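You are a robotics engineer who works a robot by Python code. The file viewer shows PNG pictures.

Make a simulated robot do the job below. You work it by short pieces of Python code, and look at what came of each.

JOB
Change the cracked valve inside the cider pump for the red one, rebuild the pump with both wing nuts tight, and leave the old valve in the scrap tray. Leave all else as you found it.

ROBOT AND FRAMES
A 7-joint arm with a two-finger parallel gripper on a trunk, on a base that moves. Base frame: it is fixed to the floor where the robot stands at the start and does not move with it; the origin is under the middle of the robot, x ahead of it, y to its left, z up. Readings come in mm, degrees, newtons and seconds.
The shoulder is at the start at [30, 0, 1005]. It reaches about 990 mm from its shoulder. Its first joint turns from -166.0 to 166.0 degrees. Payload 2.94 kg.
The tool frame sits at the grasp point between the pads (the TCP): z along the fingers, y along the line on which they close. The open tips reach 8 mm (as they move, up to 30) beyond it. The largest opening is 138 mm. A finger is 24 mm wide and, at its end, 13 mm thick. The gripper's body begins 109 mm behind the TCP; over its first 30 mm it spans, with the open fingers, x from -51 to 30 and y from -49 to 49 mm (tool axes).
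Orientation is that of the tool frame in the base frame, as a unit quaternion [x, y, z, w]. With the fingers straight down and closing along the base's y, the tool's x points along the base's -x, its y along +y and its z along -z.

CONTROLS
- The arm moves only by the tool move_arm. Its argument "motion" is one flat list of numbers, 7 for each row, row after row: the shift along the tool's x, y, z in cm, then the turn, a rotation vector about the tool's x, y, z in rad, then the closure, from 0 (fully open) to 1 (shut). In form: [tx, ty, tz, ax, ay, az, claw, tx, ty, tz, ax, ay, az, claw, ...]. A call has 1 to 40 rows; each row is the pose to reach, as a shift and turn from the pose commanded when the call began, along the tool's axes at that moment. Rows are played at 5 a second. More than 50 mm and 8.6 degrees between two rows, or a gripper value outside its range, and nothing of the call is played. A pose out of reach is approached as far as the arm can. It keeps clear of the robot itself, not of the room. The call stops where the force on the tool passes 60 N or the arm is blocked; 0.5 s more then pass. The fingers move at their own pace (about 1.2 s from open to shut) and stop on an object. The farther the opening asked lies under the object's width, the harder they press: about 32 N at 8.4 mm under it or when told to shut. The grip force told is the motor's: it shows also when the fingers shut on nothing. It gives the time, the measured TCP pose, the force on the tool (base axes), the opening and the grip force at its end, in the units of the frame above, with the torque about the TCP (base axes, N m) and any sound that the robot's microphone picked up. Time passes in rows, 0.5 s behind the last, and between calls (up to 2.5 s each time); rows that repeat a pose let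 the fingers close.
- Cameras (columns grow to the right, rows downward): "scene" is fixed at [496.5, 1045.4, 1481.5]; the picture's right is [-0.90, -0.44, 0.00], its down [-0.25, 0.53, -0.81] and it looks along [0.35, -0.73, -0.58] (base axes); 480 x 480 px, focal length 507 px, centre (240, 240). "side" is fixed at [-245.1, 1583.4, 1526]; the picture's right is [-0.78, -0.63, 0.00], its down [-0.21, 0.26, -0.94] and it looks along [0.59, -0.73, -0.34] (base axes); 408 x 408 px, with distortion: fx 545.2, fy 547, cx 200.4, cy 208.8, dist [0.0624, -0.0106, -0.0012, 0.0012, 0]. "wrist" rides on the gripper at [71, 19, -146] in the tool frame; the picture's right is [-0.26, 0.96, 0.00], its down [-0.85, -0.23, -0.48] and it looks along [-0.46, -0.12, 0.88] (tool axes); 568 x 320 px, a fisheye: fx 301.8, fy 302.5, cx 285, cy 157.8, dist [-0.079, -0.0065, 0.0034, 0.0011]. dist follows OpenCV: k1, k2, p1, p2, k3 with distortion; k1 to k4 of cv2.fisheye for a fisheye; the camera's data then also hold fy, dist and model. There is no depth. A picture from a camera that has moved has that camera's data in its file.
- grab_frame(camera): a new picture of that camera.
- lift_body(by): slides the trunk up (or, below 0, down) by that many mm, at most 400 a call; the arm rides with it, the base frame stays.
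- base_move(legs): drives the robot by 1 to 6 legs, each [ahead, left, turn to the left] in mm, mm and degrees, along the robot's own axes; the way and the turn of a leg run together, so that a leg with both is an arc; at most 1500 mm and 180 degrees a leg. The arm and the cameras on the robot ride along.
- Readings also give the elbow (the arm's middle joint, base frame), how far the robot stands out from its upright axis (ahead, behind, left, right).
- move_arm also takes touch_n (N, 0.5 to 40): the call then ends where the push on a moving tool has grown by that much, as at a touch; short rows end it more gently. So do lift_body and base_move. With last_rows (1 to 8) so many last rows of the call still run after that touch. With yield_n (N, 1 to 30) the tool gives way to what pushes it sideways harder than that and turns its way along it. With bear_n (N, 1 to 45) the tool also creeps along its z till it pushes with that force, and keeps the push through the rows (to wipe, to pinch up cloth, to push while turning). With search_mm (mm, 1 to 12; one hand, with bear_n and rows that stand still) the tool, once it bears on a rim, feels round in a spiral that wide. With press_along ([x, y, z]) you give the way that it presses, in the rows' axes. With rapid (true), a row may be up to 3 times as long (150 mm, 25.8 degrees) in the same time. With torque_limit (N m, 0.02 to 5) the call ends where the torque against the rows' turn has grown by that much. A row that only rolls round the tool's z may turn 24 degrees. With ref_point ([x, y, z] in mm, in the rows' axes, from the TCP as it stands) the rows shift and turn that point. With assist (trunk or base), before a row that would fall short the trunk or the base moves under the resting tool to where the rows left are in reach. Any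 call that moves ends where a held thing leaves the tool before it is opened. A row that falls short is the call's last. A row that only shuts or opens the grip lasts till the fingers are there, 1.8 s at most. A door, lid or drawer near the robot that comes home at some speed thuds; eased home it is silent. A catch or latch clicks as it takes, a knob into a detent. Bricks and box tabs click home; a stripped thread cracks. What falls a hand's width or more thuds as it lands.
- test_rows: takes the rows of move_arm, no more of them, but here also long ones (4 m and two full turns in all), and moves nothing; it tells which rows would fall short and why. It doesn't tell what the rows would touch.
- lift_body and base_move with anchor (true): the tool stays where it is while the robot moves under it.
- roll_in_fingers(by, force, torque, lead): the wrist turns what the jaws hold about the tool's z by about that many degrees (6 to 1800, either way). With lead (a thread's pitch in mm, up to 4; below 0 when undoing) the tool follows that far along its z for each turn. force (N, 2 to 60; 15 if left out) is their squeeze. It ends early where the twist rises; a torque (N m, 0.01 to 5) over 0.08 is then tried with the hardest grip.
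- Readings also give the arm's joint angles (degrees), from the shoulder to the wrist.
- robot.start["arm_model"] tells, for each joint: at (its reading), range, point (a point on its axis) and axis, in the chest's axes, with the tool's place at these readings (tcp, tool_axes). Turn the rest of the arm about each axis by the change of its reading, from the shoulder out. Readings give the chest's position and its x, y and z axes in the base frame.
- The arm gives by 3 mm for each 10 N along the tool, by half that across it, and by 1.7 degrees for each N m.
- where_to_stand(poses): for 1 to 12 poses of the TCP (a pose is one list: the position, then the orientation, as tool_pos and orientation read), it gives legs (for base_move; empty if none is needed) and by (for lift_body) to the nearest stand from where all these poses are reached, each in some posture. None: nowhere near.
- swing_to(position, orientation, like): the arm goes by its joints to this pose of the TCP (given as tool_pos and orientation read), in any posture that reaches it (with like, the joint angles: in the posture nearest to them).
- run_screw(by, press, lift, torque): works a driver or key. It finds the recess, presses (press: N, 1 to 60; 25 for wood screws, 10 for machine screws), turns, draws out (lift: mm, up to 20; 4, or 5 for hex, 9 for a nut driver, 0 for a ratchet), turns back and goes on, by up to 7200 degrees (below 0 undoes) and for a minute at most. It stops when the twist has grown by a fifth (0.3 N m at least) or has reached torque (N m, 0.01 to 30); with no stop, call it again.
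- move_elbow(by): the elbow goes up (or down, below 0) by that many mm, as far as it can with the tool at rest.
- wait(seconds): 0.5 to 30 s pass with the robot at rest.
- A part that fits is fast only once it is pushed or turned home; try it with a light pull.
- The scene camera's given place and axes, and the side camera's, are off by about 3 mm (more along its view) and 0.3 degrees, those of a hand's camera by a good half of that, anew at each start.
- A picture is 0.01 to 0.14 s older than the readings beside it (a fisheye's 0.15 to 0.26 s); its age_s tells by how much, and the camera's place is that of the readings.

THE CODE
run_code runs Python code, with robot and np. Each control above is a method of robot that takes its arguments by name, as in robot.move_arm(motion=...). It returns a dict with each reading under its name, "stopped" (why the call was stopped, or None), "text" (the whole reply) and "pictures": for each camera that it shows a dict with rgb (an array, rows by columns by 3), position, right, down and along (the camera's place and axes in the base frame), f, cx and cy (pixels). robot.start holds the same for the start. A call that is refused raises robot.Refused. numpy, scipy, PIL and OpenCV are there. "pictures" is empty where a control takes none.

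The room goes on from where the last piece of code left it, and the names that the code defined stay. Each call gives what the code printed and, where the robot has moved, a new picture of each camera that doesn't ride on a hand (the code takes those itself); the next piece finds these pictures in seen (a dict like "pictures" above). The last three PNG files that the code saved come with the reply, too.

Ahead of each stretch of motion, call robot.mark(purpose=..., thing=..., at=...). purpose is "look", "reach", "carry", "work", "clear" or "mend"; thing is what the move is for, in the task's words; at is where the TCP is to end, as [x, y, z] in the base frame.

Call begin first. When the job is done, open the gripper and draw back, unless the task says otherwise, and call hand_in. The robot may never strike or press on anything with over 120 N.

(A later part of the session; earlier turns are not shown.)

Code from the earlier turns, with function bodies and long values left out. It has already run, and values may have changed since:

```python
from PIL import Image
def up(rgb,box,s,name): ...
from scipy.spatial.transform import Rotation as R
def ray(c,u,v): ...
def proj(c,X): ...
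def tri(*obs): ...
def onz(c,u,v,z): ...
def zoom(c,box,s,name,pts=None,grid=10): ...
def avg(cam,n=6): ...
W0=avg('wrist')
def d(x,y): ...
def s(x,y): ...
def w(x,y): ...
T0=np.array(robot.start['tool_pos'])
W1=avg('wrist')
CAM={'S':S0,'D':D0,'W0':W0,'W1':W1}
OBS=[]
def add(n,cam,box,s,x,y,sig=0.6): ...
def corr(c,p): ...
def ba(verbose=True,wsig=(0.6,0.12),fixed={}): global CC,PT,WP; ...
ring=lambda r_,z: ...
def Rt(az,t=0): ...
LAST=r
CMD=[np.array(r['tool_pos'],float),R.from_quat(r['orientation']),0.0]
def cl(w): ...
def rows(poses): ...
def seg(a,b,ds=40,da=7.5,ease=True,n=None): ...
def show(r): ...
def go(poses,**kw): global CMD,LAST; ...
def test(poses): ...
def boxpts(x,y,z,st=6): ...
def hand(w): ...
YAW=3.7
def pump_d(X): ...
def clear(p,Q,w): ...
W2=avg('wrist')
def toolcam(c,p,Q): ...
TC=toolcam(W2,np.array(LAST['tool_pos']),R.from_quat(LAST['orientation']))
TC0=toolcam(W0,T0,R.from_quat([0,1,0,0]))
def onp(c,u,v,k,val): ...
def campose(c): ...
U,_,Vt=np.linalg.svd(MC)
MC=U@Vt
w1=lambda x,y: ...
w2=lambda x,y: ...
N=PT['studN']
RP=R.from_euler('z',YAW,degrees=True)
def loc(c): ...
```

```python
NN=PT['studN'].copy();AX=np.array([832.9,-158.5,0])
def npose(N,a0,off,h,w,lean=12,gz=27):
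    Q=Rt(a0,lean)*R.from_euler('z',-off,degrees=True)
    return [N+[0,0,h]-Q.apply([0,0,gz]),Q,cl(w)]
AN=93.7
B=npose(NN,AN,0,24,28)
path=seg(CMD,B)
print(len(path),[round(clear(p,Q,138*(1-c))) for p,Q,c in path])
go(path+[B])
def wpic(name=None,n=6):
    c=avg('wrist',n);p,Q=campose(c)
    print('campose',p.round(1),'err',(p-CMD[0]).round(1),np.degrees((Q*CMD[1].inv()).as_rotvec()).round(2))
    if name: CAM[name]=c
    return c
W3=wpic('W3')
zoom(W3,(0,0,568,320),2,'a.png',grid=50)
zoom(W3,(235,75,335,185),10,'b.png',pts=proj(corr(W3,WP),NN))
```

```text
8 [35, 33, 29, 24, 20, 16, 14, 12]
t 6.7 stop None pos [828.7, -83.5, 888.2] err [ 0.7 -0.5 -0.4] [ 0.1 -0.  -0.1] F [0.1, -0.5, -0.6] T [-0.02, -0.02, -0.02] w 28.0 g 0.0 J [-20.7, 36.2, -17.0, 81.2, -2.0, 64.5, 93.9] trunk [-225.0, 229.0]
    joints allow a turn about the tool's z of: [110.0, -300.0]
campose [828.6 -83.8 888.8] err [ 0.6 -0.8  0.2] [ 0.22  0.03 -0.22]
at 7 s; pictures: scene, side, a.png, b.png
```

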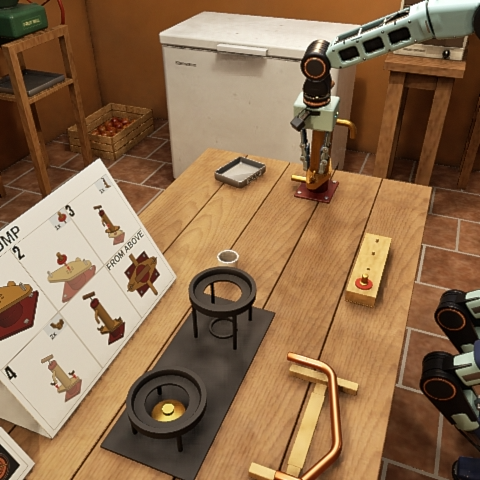

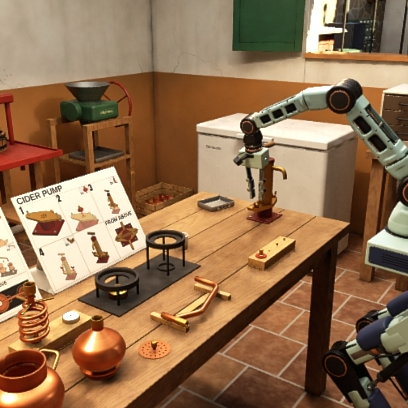

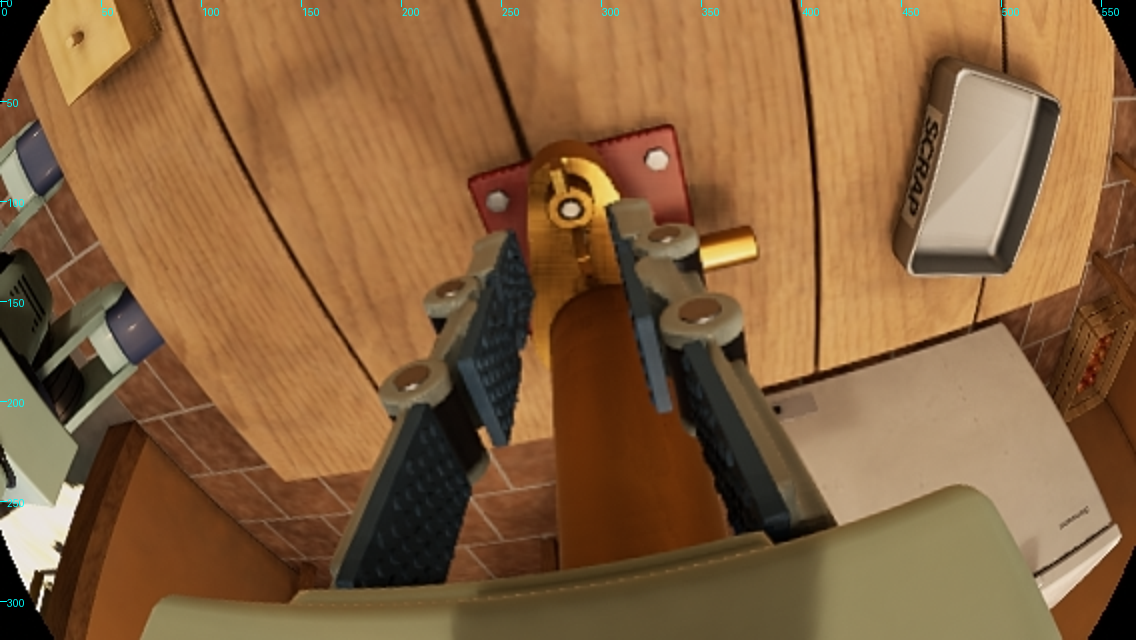

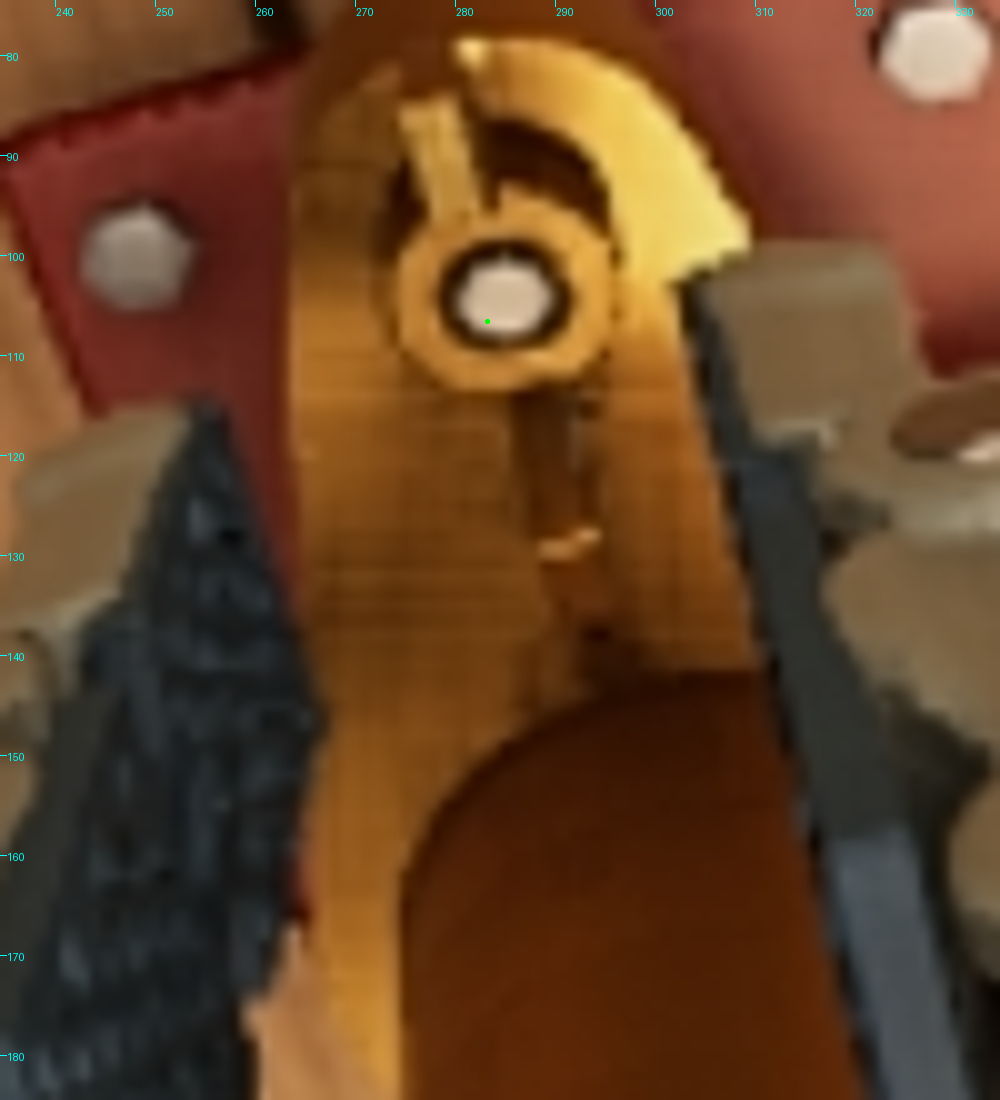

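```python
add('studN','W3',(235,75),10,505,297,0.4);add('sc2','W3',(235,75),10,136,260,0.5);add('sc1','W3',(235,75),10,935,55,0.5)
add('peg1','W3',(0,0),2,73,40,1);add('c4','W3',(0,0),2,69,104,1)
ba()
TC=toolcam(corr(W3,WP),*campose(W3))
print({k:np.round(TC[k],3) for k in('position','right','down','along')})
for nm,(x_,y_),x,y in [('L+',(222,398),12,-14),('L-',(327,712),-12,-14),('R+',(672,285),12,14)]:
    u,v=235+x_/10-.5,75+y_/10-.5
    print(nm,onp(TC,u,v,0,x),onp(TC,u,v,1,y),onp(TC,u,v,2,29))
p,Q=campose(W3);print('stud in tool',Q.inv().apply(PT['studN']-p))
for x,y in [(950,70),(1057,103),(1010,275),(910,275)]: print('tray',onz(CC['W3'],x/2-.5,y/2-.5,782))
```

```text
cam [[ 1.73  0.3  -0.36 -0.3   0.18  0.07]
 [ 0.41 -0.44  0.11 -0.16 -0.01 -0.04]
 [ 0.93  0.28  0.72 -0.23 -0.13  0.15]
 [-0.19  0.05 -0.11 -0.02 -0.08 -0.05]
 [ 0.17  0.15 -0.1  -0.06  0.    0.04]
 [ 0.21 -0.17  0.    0.02  0.03  0.  ]
 [-0.08  0.01  0.26 -0.03 -0.01  0.08]]
boss [ 834.9 -158.5 1009.8] [ 4.3 10.1  4.8] [('S', 0.1), ('D', 0.1)]
c1 [636.3 249.8 789.8] [1.4 1.7 2.6] [('S', 0.3), ('W0', 0.1), ('D', 0.4), ('W1', 0.3)]
c2 [576.3 245.4 790.8] [1.5 1.7 2.7] [('S', 0.2), ('W0', 0.2), ('D', 0.1)]
c2b [575.8 244.5 763.4] [1.5 1.8 2.7] [('S', 0.1), ('W0', 0.1), ('D', 0.3)]
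c3 [590.9  27.  790.7] [1.2 1.3 2.8] [('S', 0.3), ('W0', 0.1), ('D', 0.2), ('W1', 0.0)]
c4 [647.6  30.9 795.6] [1.5 1.4 3.2] [('S', 2.1), ('W0', 0.7), ('D', 1.1), ('W1', 1.1), ('W3', 33.6)]
hnear [ 833.1 -119.7 1049.6] [ 4.3 10.1  4.6] [('S', 0.1), ('D', 0.2)]
hole [611.8 162.7 791.2] [1.3 1.5 2.6] [('S', 0.3), ('W0', 0.1), ('D', 0.2), ('W1', 0.2)]
knobtop [608.3 217.4 815.8] [1.3 1.6 2.5] [('S', 0.2), ('W0', 0.1), ('D', 0.1), ('W1', 0.2)]
pc [ 780.2 -100.9  767.1] [1.9 2.2 3.6] [('S', 0.1), ('D', 0.3), ('W0', 0.5), ('W1', 0.2)]
peg1 [619.8  56.5 796.3] [1.3 1.3 2.8] [('W1', 0.6), ('W0', 1.1), ('S', 1.2), ('W3', 1.2)]
peg2 [615.5 108.1 800. ] [1.4 1.4 3.1] [('W1', 0.0), ('W0', 0.2), ('S', 0.1)]
sc1 [ 870.  -108.7  771.9] [1.4 1.6 3.7] [('S', 0.5), ('D', 0.2), ('W2', 0.5), ('W3', 0.1)]
sc2 [ 793.9 -113.9  770.5] [1.1 1.2 3.2] [('S', 0.3), ('D', 0.5), ('W0', 0.2), ('W1', 0.5), ('W2', 0.0), ('W3', 0.2)]
sc3 [ 799.7 -207.5  771.3] [2.  2.5 3.9] [('S', 0.2), ('D', 0.4), ('W0', 0.3), ('W1', 0.2)]
studN [830.8 -88.8 835.6] [1.1 1.1 2.8] [('W1', 0.3), ('S', 0.7), ('D', 1.9), ('W2', 0.2), ('W3', 0.2)]
tc [ 545.8 -313.3  759.8] [1.8 4.6 4.9] [('S', 1.5), ('D', 0.2), ('W1', 0.7), ('W0', 1.6)]
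{'position': array([  70.186,   19.744, -145.503]), 'right': array([-0.264,  0.964,  0.001]), 'down': array([-0.846, -0.232, -0.48 ]), 'along': array([-0.463, -0.128,  0.877])}
L+ [ 12.  -14.5  29.6] [ 12.9 -14.   26.9] [ 12.2 -14.4  29. ]
L- [-12.  -15.1  32.7] [ -9.4 -14.   27.1] [-10.3 -14.4  29. ]
R+ [12.  14.2 28.8] [10.  14.  34.7] [11.9 14.2 29. ]
stud in tool [ 5.80703599  1.84330114 53.14907821]
tray [1026.2  -72.6  782. ]
tray [1123.5  -91.3  782. ]
tray [1106.2 -217.4  782. ]
tray [1011.9 -198.4  782. ]
at 7 s; pictures: none, as the robot has not moved
```

```python
OBS[:]=[o for o in OBS if not(o[1]=='W3' and o[0] in('c4','peg1'))]
ba(False)
zoom(W3,(15,0,90,65),12,'a.png',pts=proj(CC['W3'],[PT['c3'],PT['c4'],PT['peg1']]))
print(PT['studN'],WP)
```

```text
[830.1144408  -89.12021726 836.03197318] [ 0.55525     1.23416875  0.77712232 -0.10547693 -0.16990615  0.06690417]
at 7 s; pictures: a.png
```

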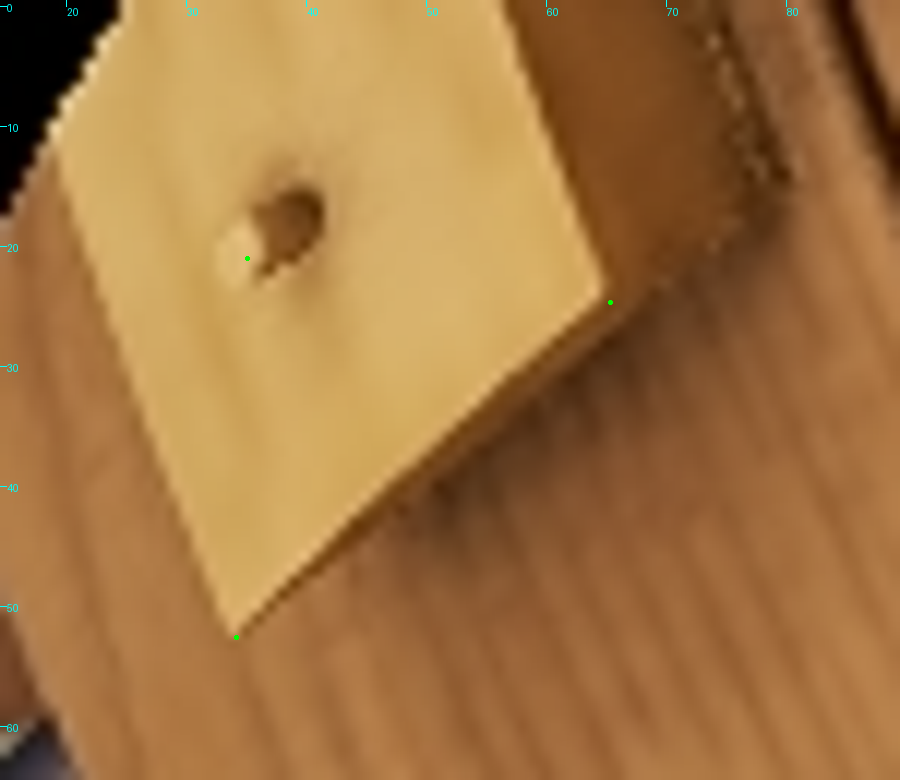

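```python
add('c3','W3',(15,0),12,234,638,0.8);add('c4','W3',(15,0),12,605,290,0.8);add('peg1','W3',(15,0),12,238,250,0.8)
ba()
TC=toolcam(corr(W3,WP),*campose(W3))
for nm,(x_,y_),x,y in [('L+',(222,398),12,-14),('L-',(327,712),-12,-14),('R+',(672,285),12,14)]:
    u,v=235+x_/10-.5,75+y_/10-.5
    print(nm,onp(TC,u,v,0,x),onp(TC,u,v,1,y),onp(TC,u,v,2,29))
p,Q=campose(W3);print('stud in tool',Q.inv().apply(PT['studN']-p))
N=PT['studN']
ring=lambda c,r_,dz,n=16:[c+[r_*np.cos(a),r_*np.sin(a),dz] for a in np.linspace(0,2*np.pi,n,endpoint=False)]
zoom(W3,(260,75,310,145),14,'a.png',pts=proj(CC['W3'],ring(N,8.3,0)+ring(N,8.3,-11)+[N+RP.apply([x,y,z]) for x in(-2.3,2.3) for y,z in[(20,11.5),(-20,11.5),(13,11.5),(-13,11.5)]]))
```

```text
cam [[ 1.6   0.96  0.12 -0.27  0.17  0.14]
 [ 0.16  0.08 -0.14 -0.16 -0.01  0.03]
 [ 0.58  1.32  0.9  -0.14 -0.14  0.06]
 [-0.17 -0.04 -0.14 -0.   -0.09 -0.03]
 [ 0.15  0.25  0.07 -0.08 -0.    0.07]
 [ 0.18 -0.23 -0.01  0.04  0.02  0.01]
 [-0.09  0.16  0.13 -0.02  0.01 -0.03]]
boss [ 835.  -159.2 1009.1] [ 4.3 10.1  4.8] [('S', 0.1), ('D', 0.2)]
c1 [636.8 249.6 788.9] [1.3 1.7 2.6] [('S', 0.2), ('W0', 0.1), ('D', 0.3), ('W1', 0.4)]
c2 [576.8 245.1 789.8] [1.4 1.7 2.6] [('S', 0.2), ('W0', 0.2), ('D', 0.1)]
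c2b [576.3 244.2 762.3] [1.5 1.8 2.7] [('S', 0.1), ('W0', 0.1), ('D', 0.3)]
c3 [591.4  26.1 789.6] [1.1 1.2 2.7] [('S', 0.2), ('W0', 0.2), ('D', 0.2), ('W1', 0.1), ('W3', 0.3)]
c4 [650.9  29.9 789.7] [1.1 1.2 2.7] [('S', 0.2), ('W0', 0.3), ('D', 0.3), ('W1', 0.5), ('W3', 0.4)]
hnear [ 833.2 -120.4 1048.9] [ 4.3 10.1  4.6] [('S', 0.1), ('D', 0.2)]
hole [612.2 162.4 790.2] [1.3 1.5 2.6] [('S', 0.4), ('W0', 0.2), ('D', 0.2), ('W1', 0.2)]
knobtop [608.8 217.2 814.9] [1.3 1.6 2.5] [('S', 0.2), ('W0', 0.1), ('D', 0.1), ('W1', 0.2)]
pc [ 780.8 -101.7  766.1] [1.8 2.1 3.6] [('S', 0.1), ('D', 0.3), ('W0', 0.6), ('W1', 0.4)]
peg1 [619.3  55.9 799.2] [1.2 1.3 2.7] [('W1', 0.3), ('W0', 0.2), ('S', 0.3), ('W3', 0.3)]
peg2 [616.  107.6 799. ] [1.3 1.4 3.1] [('W1', 0.0), ('W0', 0.2), ('S', 0.1)]
sc1 [ 869.6 -109.2  771.6] [1.4 1.6 3.7] [('S', 0.2), ('D', 0.1), ('W2', 0.5), ('W3', 0.1)]
sc2 [ 793.5 -114.3  771. ] [1.1 1.2 3.1] [('S', 0.2), ('D', 0.3), ('W0', 0.2), ('W1', 0.2), ('W2', 0.1), ('W3', 0.1)]
sc3 [ 800.6 -208.5  770.2] [2.  2.3 3.8] [('S', 0.2), ('D', 0.4), ('W0', 0.2), ('W1', 0.2)]
studN [830.2 -89.  836.5] [1.1 1.1 2.8] [('W1', 0.2), ('S', 0.3), ('D', 1.5), ('W2', 0.2), ('W3', 0.1)]
tc [ 546.4 -315.5  758.2] [1.8 4.4 4.9] [('S', 1.4), ('D', 0.0), ('W1', 0.7), ('W0', 1.5)]
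L+ [ 12.  -14.8  27.6] [ 13.3 -14.   23.6] [ 11.5 -15.   29. ]
L- [-12.  -15.4  31.2] [ -8.7 -14.   24. ] [-11. -15.  29.]
R+ [12.  13.7 27. ] [15.6 14.  16.1] [11.3 13.6 29. ]
stud in tool [ 5.46037781  1.31324315 52.21069782]
at 7 s; pictures: a.png
```

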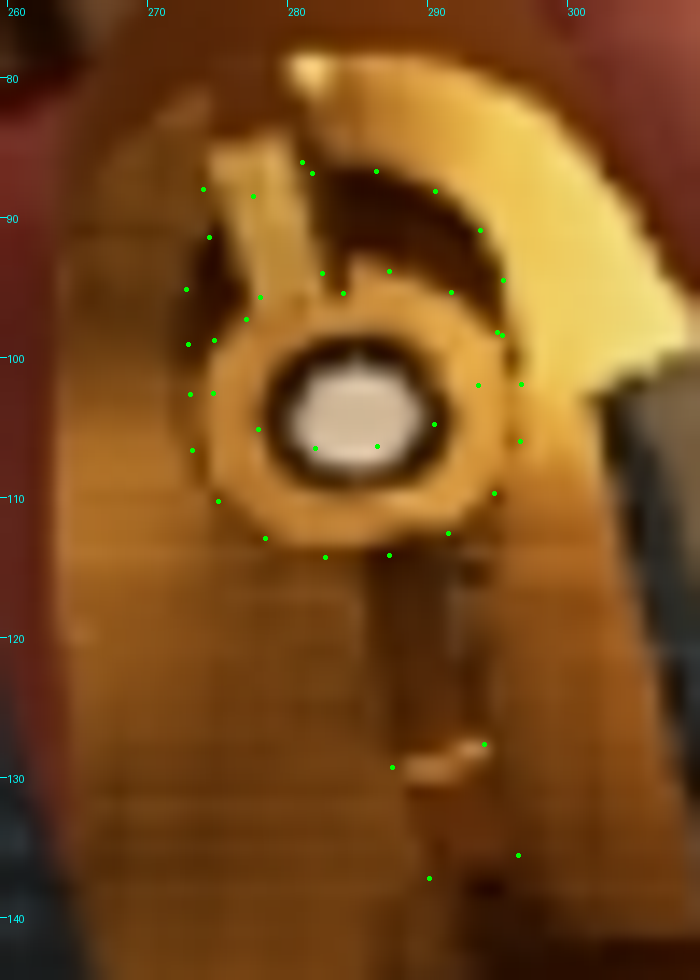

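```python
CMD[0]=CMD[0]+[0.7,-0.5,0.3]
NN=np.array([830.7,-89.0,836.5]);AX=np.array([835.2,-158.8,0])
robot.mark(purpose='reach',thing='near wing nut',at=list(npose(NN,AN,0,-3,28)[0]))
G=npose(NN,AN,0,-3,25)
go(seg(CMD,G,n=4),touch_n=5)
W4=wpic('W4')
zoom(W4,(235,85,335,185),10,'b.png',pts=proj(corr(W4,WP),NN))
```

```text
t 8.4 stop None pos [831.3, -83.2, 859.4] err [ 1.   0.2 -0.5] [ 0.4 -0.  -0.1] F [-0.5, -0.6, 1.1] T [-0.04, -0.01, 0.02] w 26.0 g 0.0 J [-20.6, 38.4, -16.8, 82.3, -1.6, 61.2, 94.1] trunk [-225.0, 229.0]
    joints allow a turn about the tool's z of: [110.0, -300.0]
campose [830.8 -83.3 858.9] err [ 0.5  0.1 -1. ] [ 0.32  0.06 -0.12]
at 8 s; pictures: scene, side, b.png
```

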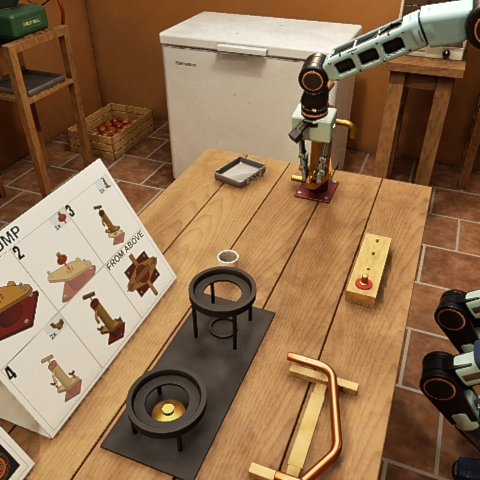

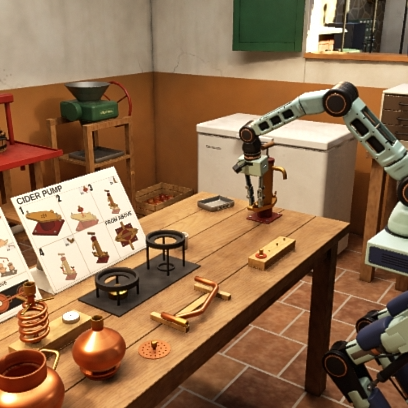

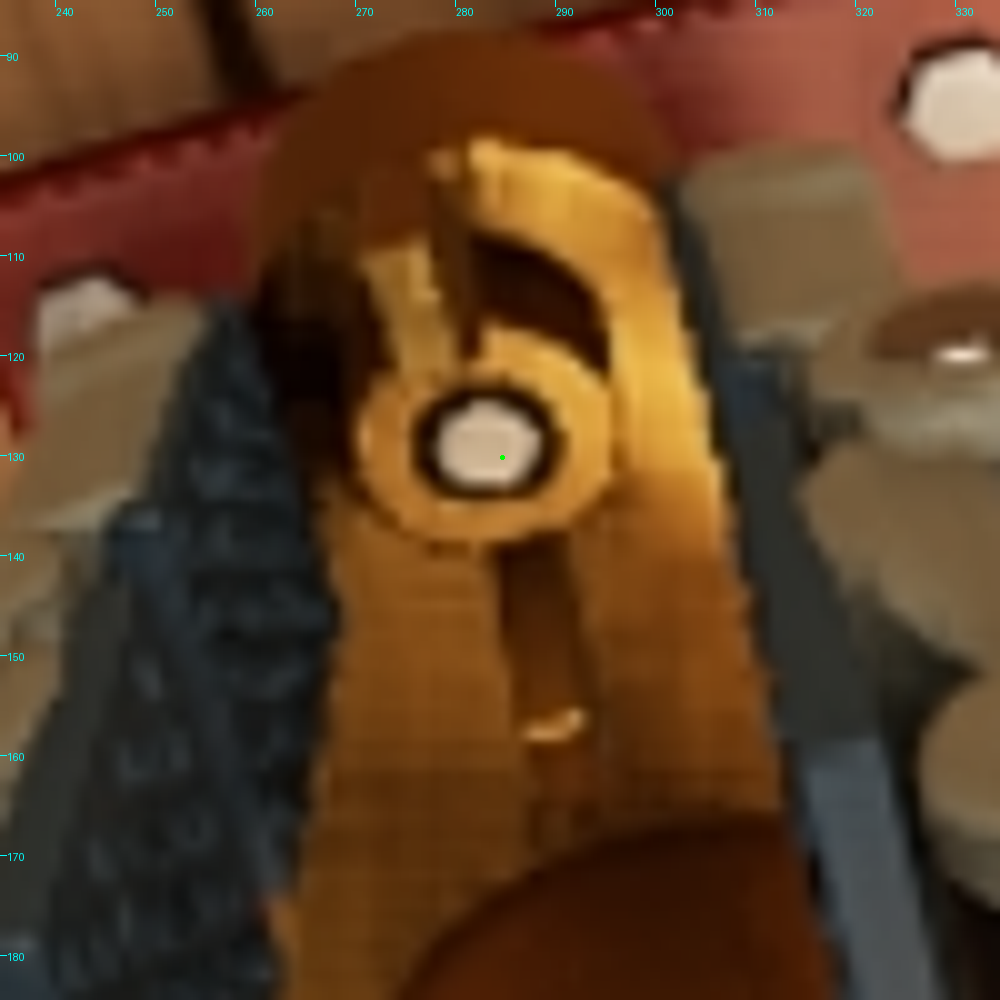

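```python
add('studN','W4',(235,85),10,487,442,0.4);add('sc1','W4',(235,85),10,960,104,0.6)
ba(False);print(PT['studN'],WP)
p,Q=campose(W4);TC=toolcam(corr(W4,WP),p,Q);print('stud in tool',Q.inv().apply(PT['studN']-p), onp(TC,283.2,128.7,2,24))
robot.mark(purpose='work',thing='near wing nut',at=list(CMD[0]))
go([[CMD[0],CMD[1],cl(8)]]*3)
W5=wpic()
zoom(W5,(235,85,335,185),10,'b.png')
```

```text
[830.56307726 -88.67230282 836.08814478] [ 0.97982755  1.2852249   0.88666929 -0.11453013 -0.12815691  0.06222425]
stud in tool [-0.63256712 -0.5841803  23.43367585] [-0.2 -0.8 24. ]
t 9.3 stop None pos [830.8, -83.3, 859.3] err [ 0.5  0.1 -0.6] [ 0.3  0.1 -0.1] F [-2.2, -0.1, 0.2] T [0.0, 0.04, -0.01] w 17.3 g 25.6 J [-20.6, 38.4, -16.8, 82.3, -1.6, 61.3, 94.1] trunk [-225.0, 229.0]
    mean force: [-0.92, -0.12, -0.16]
    joints allow a turn about the tool's z of: [110.0, -300.0]
campose [830.5 -83.3 858.7] err [ 0.1  0.1 -1.2] [ 0.31  0.12 -0.14]
at 9 s; pictures: scene, side, b.png
```

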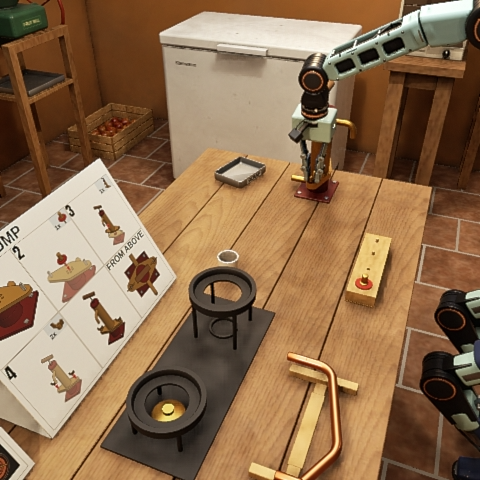

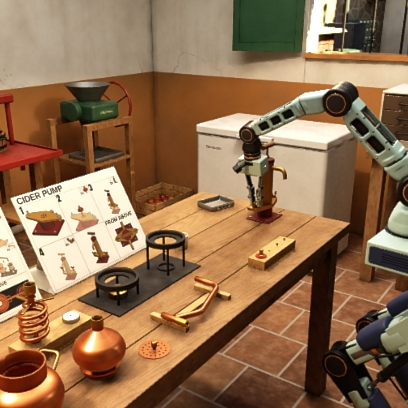

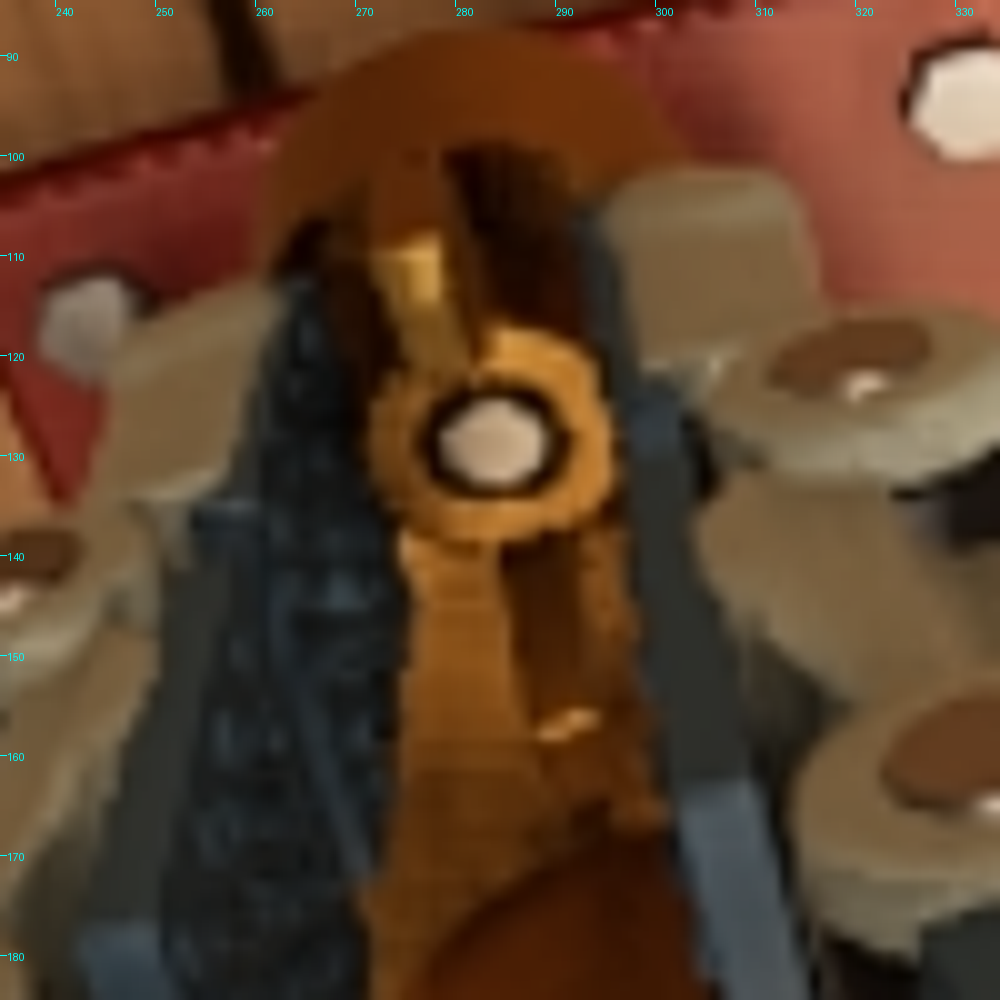

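```python
NN=np.array([830.5,-89.0,836.5])
go([npose(NN,AN,o,-3+o/360*1.5,6) for o in (4,10,18,26,34,42,50)],torque_limit=1.5)
W6=wpic('W6')
zoom(W6,(235,85,335,185),10,'b.png')
```

```text
t 11.2 stop None pos [831.3, -83.5, 859.5] err [ 1.2 -0.1 -0.6] [ 0.3 -0.3  0.2] F [-0.8, 0.6, 0.5] T [0.1, -0.14, 0.02] w 16.5 g 24.2 J [-13.6, 37.3, -6.0, 82.8, -9.4, 61.0, 49.4] trunk [-225.0, 229.0]
    joints allow a turn about the tool's z of: [160.0, -250.0]
campose [831.2 -83.  860.4] err [1.1 0.4 0.2] [ 0.16 -0.47  0.09]
at 11 s; pictures: scene, side, b.png
```

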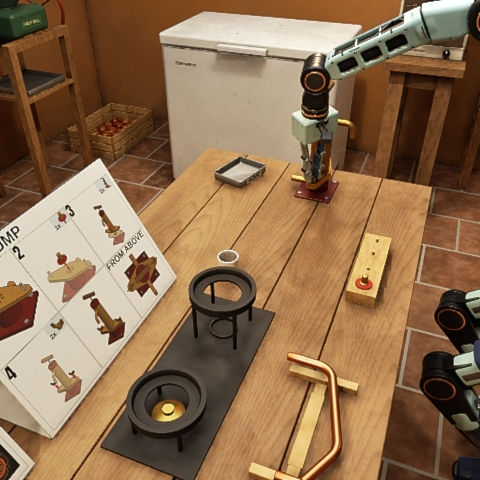

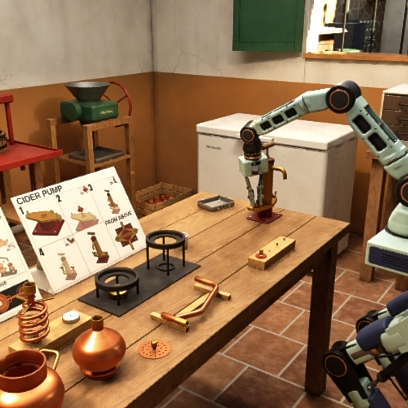

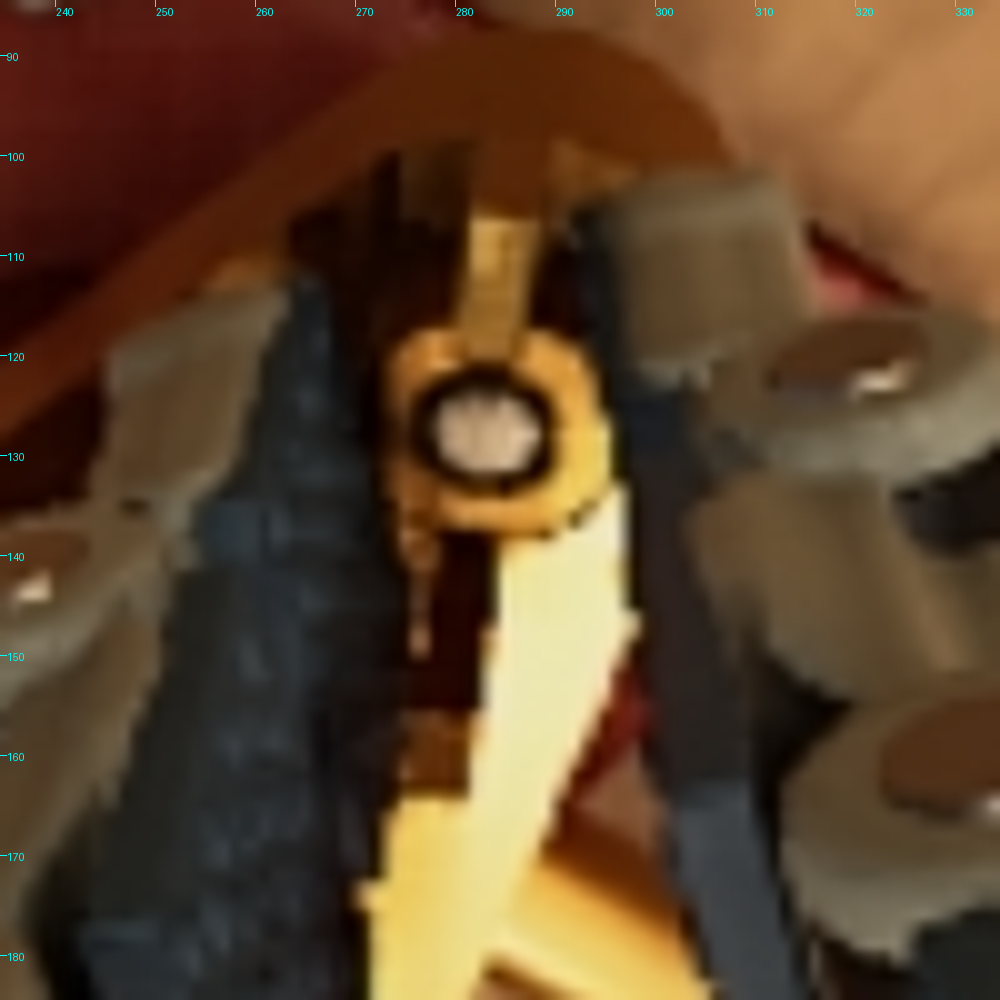

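```python
add('studN','W6',(235,85),10,487,432,0.4)
ba(False);print(PT['studN'],WP)
N=PT['studN']
a=tri((CC['W3'],276.8,84.5),(CC['W4'],273.8,109),(CC['W2'],249+740/12-.5,102+322/12-.5));print(a,RP.inv().apply(a[0]-N))
a=tri((CC['W3'],290.7,128.3),(CC['W4'],289.9,156.4),(CC['W2'],249+492/12-.5,102+718/12-.5));print(a,RP.inv().apply(a[0]-N))
for z in (4,6,8): 
    q=RP.inv().apply(onz(CC['W6'],284.7,105.8,N[2]+z)-N);print(z,q.round(1),np.degrees(np.arctan2(-q[0],q[1])))
for z in (8,10,12): 
    q=RP.inv().apply(onz(CC['W6'],278,155.3,N[2]+z)-N);print(z,q.round(1),np.degrees(np.arctan2(q[0],-q[1])))
```

```text
[830.73610771 -88.41466718 835.9092925 ] [ 0.94293948  0.93819548  0.79374997 -0.12414692 -0.1040112   0.05942   ]
(array([829.3, -66.8, 846.9]), [0.1, 0.2, 0.3]) [-0.03826994 21.66228931 10.9907075 ]
(array([ 831.5, -102.5,  846.3]), [0.4, 0.1, 0.5]) [ -0.14665899 -14.10526934  10.3907075 ]
4 [-8.8 15.4  4. ] 29.612670056423358
6 [-9.2 16.4  6. ] 29.213127568690187
8 [-9.6 17.5  8. ] 28.858092612918075
8 [  6.8 -14.2   8. ] 25.54916390456916
10 [  6.1 -12.6  10. ] 25.692183923138384
12 [  5.5 -11.2  12. ] 26.048265043361898
at 11 s; pictures: none, as the robot has not moved
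```

```python
NN=np.array([830.6,-88.6,836.2]);AX=np.array([835.1,-158.5,0])
print([ (o,round(clear(*npose(NN,AN,o,-3,26)[:2],26)),round(clear(*npose(NN,AN,o,21,26)[:2],26))) for o in range(-75,116,10)])
go([npose(NN,AN,o,-3+o/360*1.5,12) for o in (62,80,98,110)],torque_limit=0.8)
W7=wpic('W7')
zoom(W7,(235,85,335,185),10,'b.png')
```

```text
[(-75, 11, 11), (-65, 11, 8), (-55, 12, 7), (-45, 15, 10), (-35, 12, 4), (-25, 13, 6), (-15, 17, 11), (-5, 20, 13), (5, 20, 13), (15, 17, 11), (25, 13, 6), (35, 12, 4), (45, 15, 11), (55, 12, 7), (65, 11, 8), (75, 11, 11), (85, 13, 13), (95, 13, 13), (105, 11, 11), (115, 11, 8)]
t 12.4 stop None pos [829.9, -81.7, 860.6] err [-0.3  1.3  0.5] [0.3 0.1 0.1] F [-0.3, 2.0, 2.0] T [0.24, 0.07, -0.05] w 16.7 g 14.4 J [-5.1, 37.6, 6.7, 82.1, -17.7, 63.2, -5.1] trunk [-225.0, 229.0]
    joints allow a turn about the tool's z of: [220.0, -190.0]
campose [830.4 -81.8 859.7] err [ 0.2  1.2 -0.3] [0.33 0.23 0.  ]
at 12 s; pictures: scene, side, b.png
```

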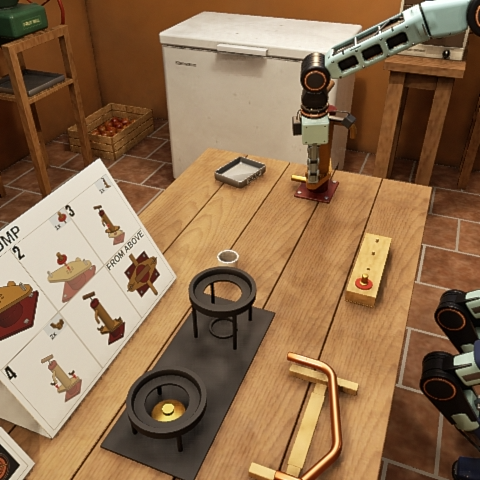

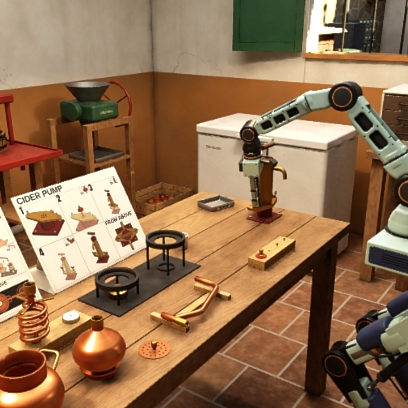

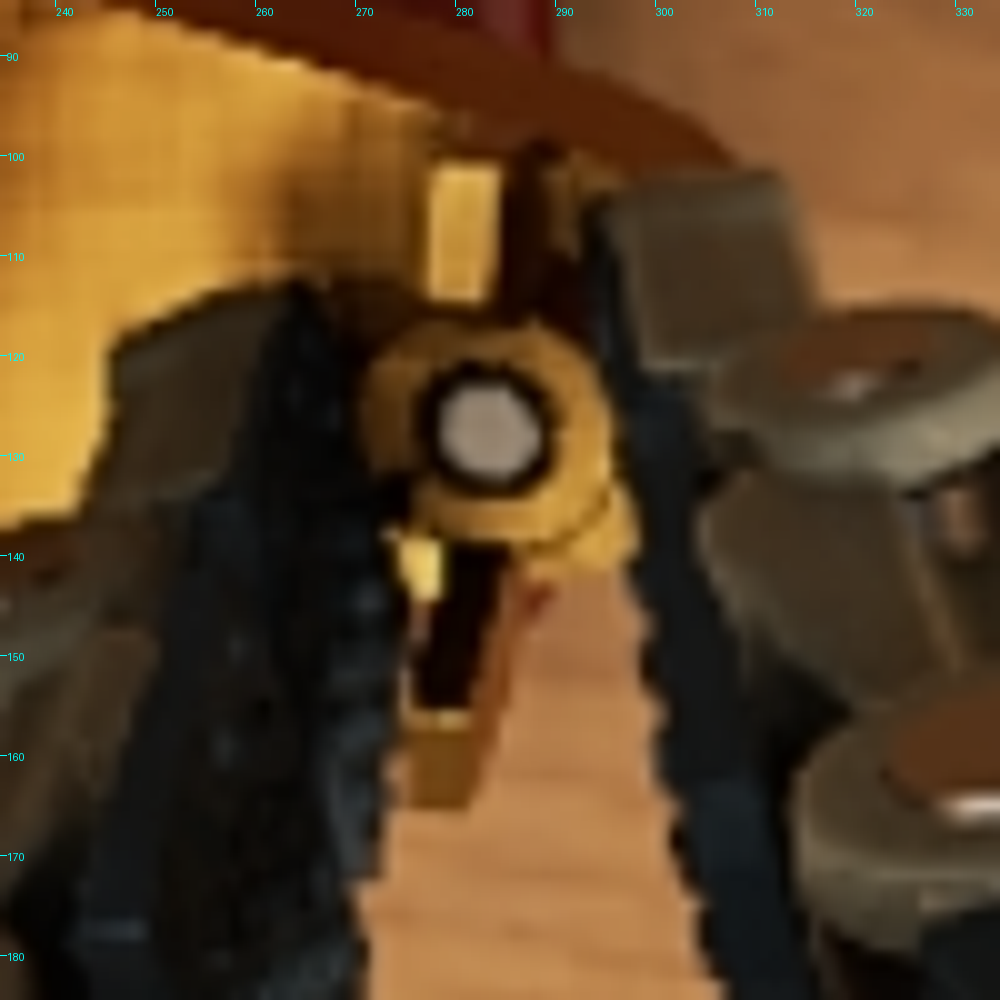

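```python
add('studN','W7',(235,85),10,490,430,0.4);ba(False);print(PT['studN'],WP)
N=PT['studN']
for z in (10,11,12):
    a=RP.inv().apply(onz(CC['W7'],281.2,100.7,N[2]+z)-N);b=RP.inv().apply(onz(CC['W7'],277.7,165.2,N[2]+z)-N);q=a-b;print(z,a.round(1),b.round(1),np.linalg.norm(q).round(1),np.degrees(np.arctan2(-q[0],q[1])))
def out(p,a0,d): return [p[0]+d*np.array([np.cos(np.radians(a0)),np.sin(np.radians(a0)),0]),p[1],p[2]]
def reset_rows(N,a0,o1,o0,h,wo=26):
    sg=np.sign(o0-o1)
    L=[npose(N,a0,o1,h,wo),out(npose(N,a0,o1,h+13,wo),a0,1),out(npose(N,a0,o1+sg*5,h+24,wo),a0,5)]
    n=int(np.ceil((abs(o0-o1)-10)/23.5))
    L+=[out(npose(N,a0,o,h+24,wo),a0,5) for o in np.linspace(o1+sg*5,o0-sg*5,n+1)[1:]]
    L+=[out(npose(N,a0,o0,h+15,wo),a0,1),npose(N,a0,o0,h+5,wo),npose(N,a0,o0,h,wo)]
    return L
def turn_rows(N,a0,o0,o1,h,dh,wg=12):
    n=int(np.ceil(abs(o1-o0)/23))
    return [npose(N,a0,o0,h,wg)]+[npose(N,a0,o0+(o1-o0)*u,h+dh*u,wg) for u in np.linspace(0,1,n+1)[1:]]
L=reset_rows(NN,AN,110,-70,-2.5)
print([round(clear(p,Q,26)) for p,Q,c in L]);test(L)
```

```text
[830.19186142 -88.18841805 835.82530545] [ 0.35150189  0.68165074  1.08339777 -0.11279993 -0.07464962  0.04968662]
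10 [-20.1  -0.8  10. ] [21.1  0.2 10. ] 41.2 91.45662655154432
11 [-20.4  -0.7  11. ] [20.5  0.5 11. ] 40.9 91.63401967797967
12 [-20.8  -0.5  12. ] [19.9  0.6 12. ] 40.7 91.51993904830786
[11, 12, 16, 18, 12, 12, 13, 18, 12, 13, 13, 12, 11, 11]
every row is in reach
at 12 s; pictures: scene, side
```

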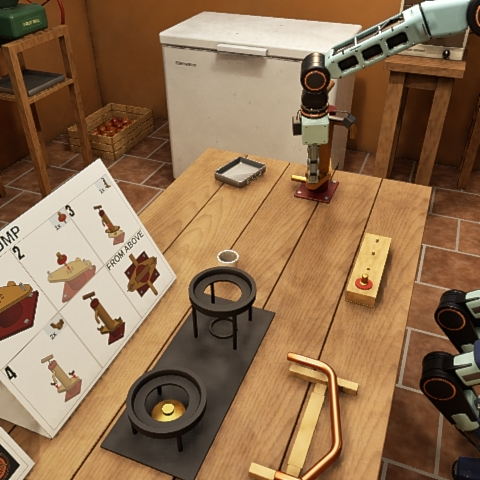

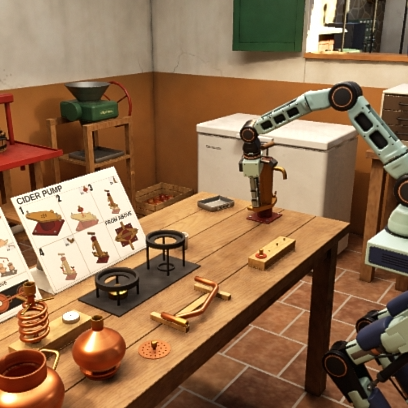

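```python
go(L)
W8=wpic('W8')
zoom(W8,(235,85,335,185),10,'b.png')
```

```text
t 15.9 stop None pos [831.9, -83.9, 861.1] err [ 1.7 -0.9  1. ] [0.1 0.2 0.1] F [-0.2, 1.0, 0.0] T [-0.01, 0.0, 0.02] w 26.1 g 0.0 J [-29.2, 41.1, -30.8, 82.1, 8.9, 61.8, 156.6] trunk [-225.0, 229.0]
    joints allow a turn about the tool's z of: [40.0, -360.0]
campose [831.8 -84.1 859.6] err [ 1.6 -1.1 -0.5] [0.16 0.19 0.01]
at 16 s; pictures: scene, side, b.png
```

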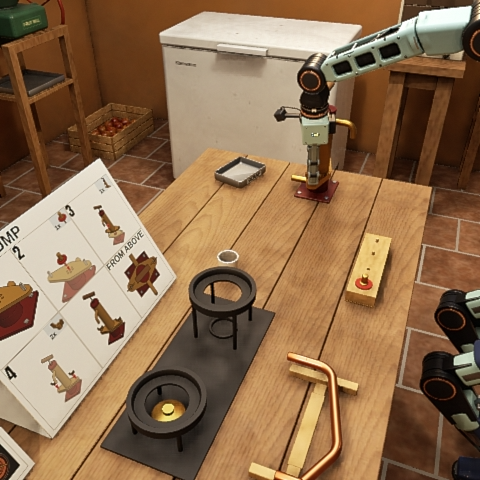

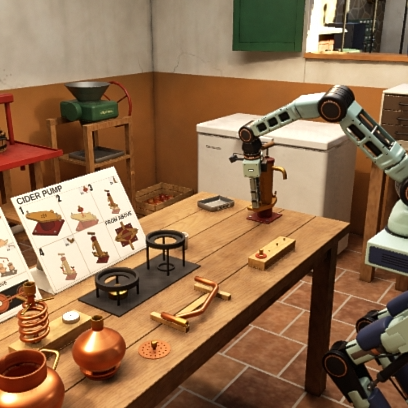

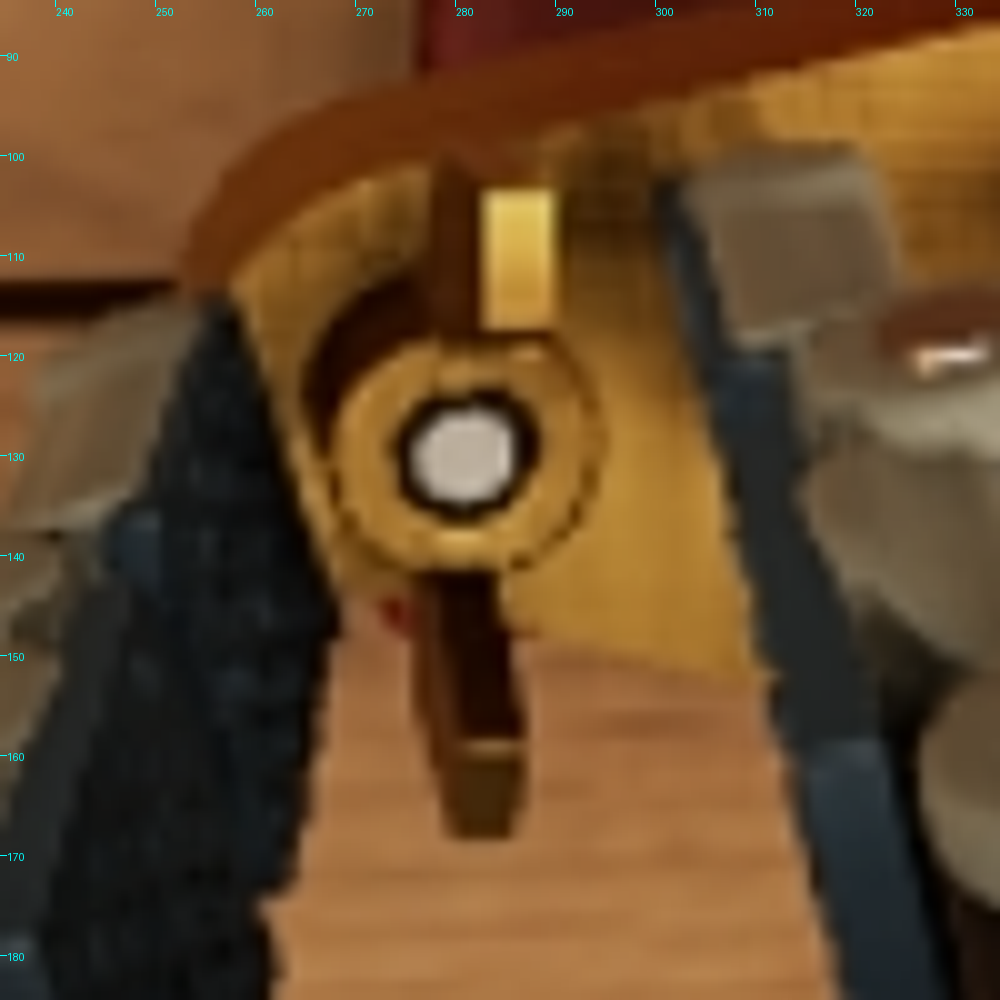

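```python
add('studN','W8',(235,85),10,463,456,0.4);ba(False);print(PT['studN'],WP)
NN=np.array([830.2,-88.2,836.0])
_np0=npose
COMP={AN:lambda o:np.array([1.1-0.0065*o,-0.3+0.0115*o,-0.4])}
def npose(N,a0,off,h,w,lean=12,gz=27):
    return _np0(N-COMP[a0](off),a0,off,h,w,lean,gz)
go(turn_rows(NN,AN,-70,110,-2.6,0.8),torque_limit=0.8)
W9=wpic('W9')
zoom(W9,(235,85,335,185),10,'b.png')
```

```text
[830.65919815 -87.89425461 835.51241683] [ 0.89428156  0.6627251   0.96192728 -0.10499716 -0.07403428  0.04840292]
t 18.2 stop None pos [828.6, -81.9, 863.6] err [-0.9  1.7  2.6] [-0.2 -0.1  0.5] F [-3.8, 1.3, 5.2] T [-0.06, 0.02, -0.04] w 15.4 g 9.8 J [-4.6, 37.2, 7.8, 82.6, -18.9, 63.2, -4.4] trunk [-225.0, 229.0]
    joints allow a turn about the tool's z of: [220.0, -190.0]
campose [827.9 -81.6 862.8] err [-1.6  1.9  1.8] [-0.22  0.    0.22]
at 18 s; pictures: scene, side, b.png
```

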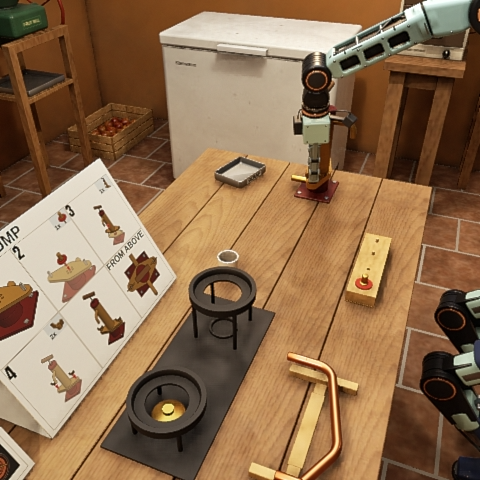

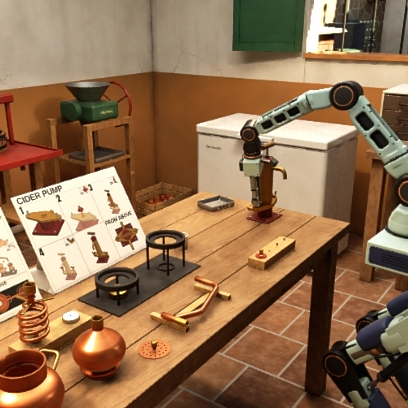

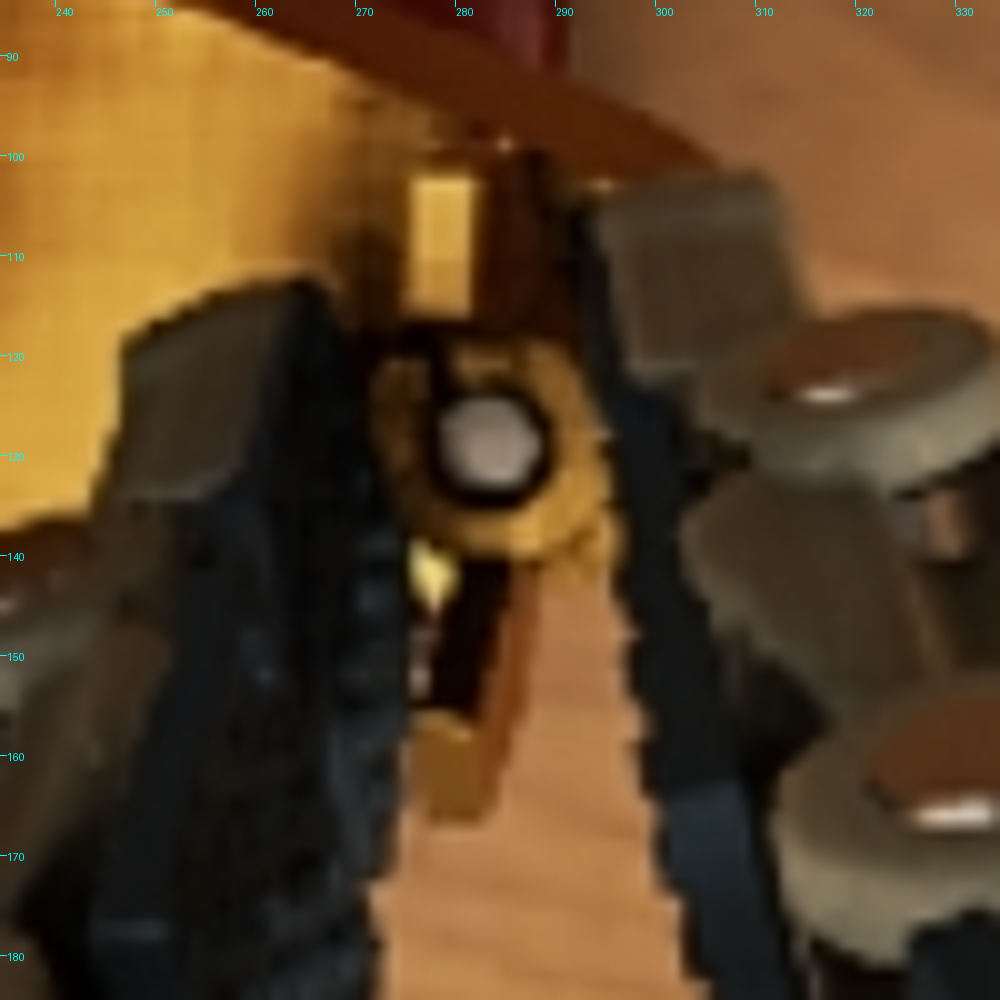

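```python
def wingfit(c,pa,pb,stud=None):
    # height of the wing tops: their midpoint lies on the stud's axis
    c=corr(c,WP);N=PT['studN'] if stud is None else stud
    f=lambda z:((onz(c,*pa,z[0])+onz(c,*pb,z[0]))/2-N)[:2]
    zs=np.arange(840,865,0.1);e=[np.linalg.norm(f([z])) for z in zs];z=zs[int(np.argmin(e))]
    q=RP.inv().apply(onz(c,*pa,z)-onz(c,*pb,z));return round(z,1),round(min(e),2),round(np.linalg.norm(q),1),round(np.degrees(np.arctan2(-q[0],q[1])),1)
for c,su,pa,pb in[(W7,(283.5,127.5),(281.2,100.7),(277.7,165.2)),(W8,(280.8,130.1),(286.4,103.3),(282.2,168.3)),(W9,(283.6,128.6),(278.6,102.0),(278.8,166.5))]:
    st=onz(corr(c,WP),*su,835.6);print(st,wingfit(c,pa,pb,st))
a=zoom(W7,(260,95,305,172),12,None);b=zoom(W9,(260,95,305,172),12,None)
im=Image.new('RGB',(a.width*2,a.height));im.paste(a,(0,0));im.paste(b,(a.width,0));im=im.point(lambda v:255*(v/255)**0.6);im.save('a.png')
```

```text
[829.9 -87.3 835.6] (np.float64(846.8), np.float64(0.11), np.float64(40.9), np.float64(91.6))
[831.1 -87.1 835.6] (np.float64(846.0), np.float64(0.05), np.float64(41.9), np.float64(-88.5))
[829.6 -87.7 835.6] (np.float64(847.5), np.float64(0.36), np.float64(41.5), np.float64(94.8))
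at 18 s; pictures: a.png
```

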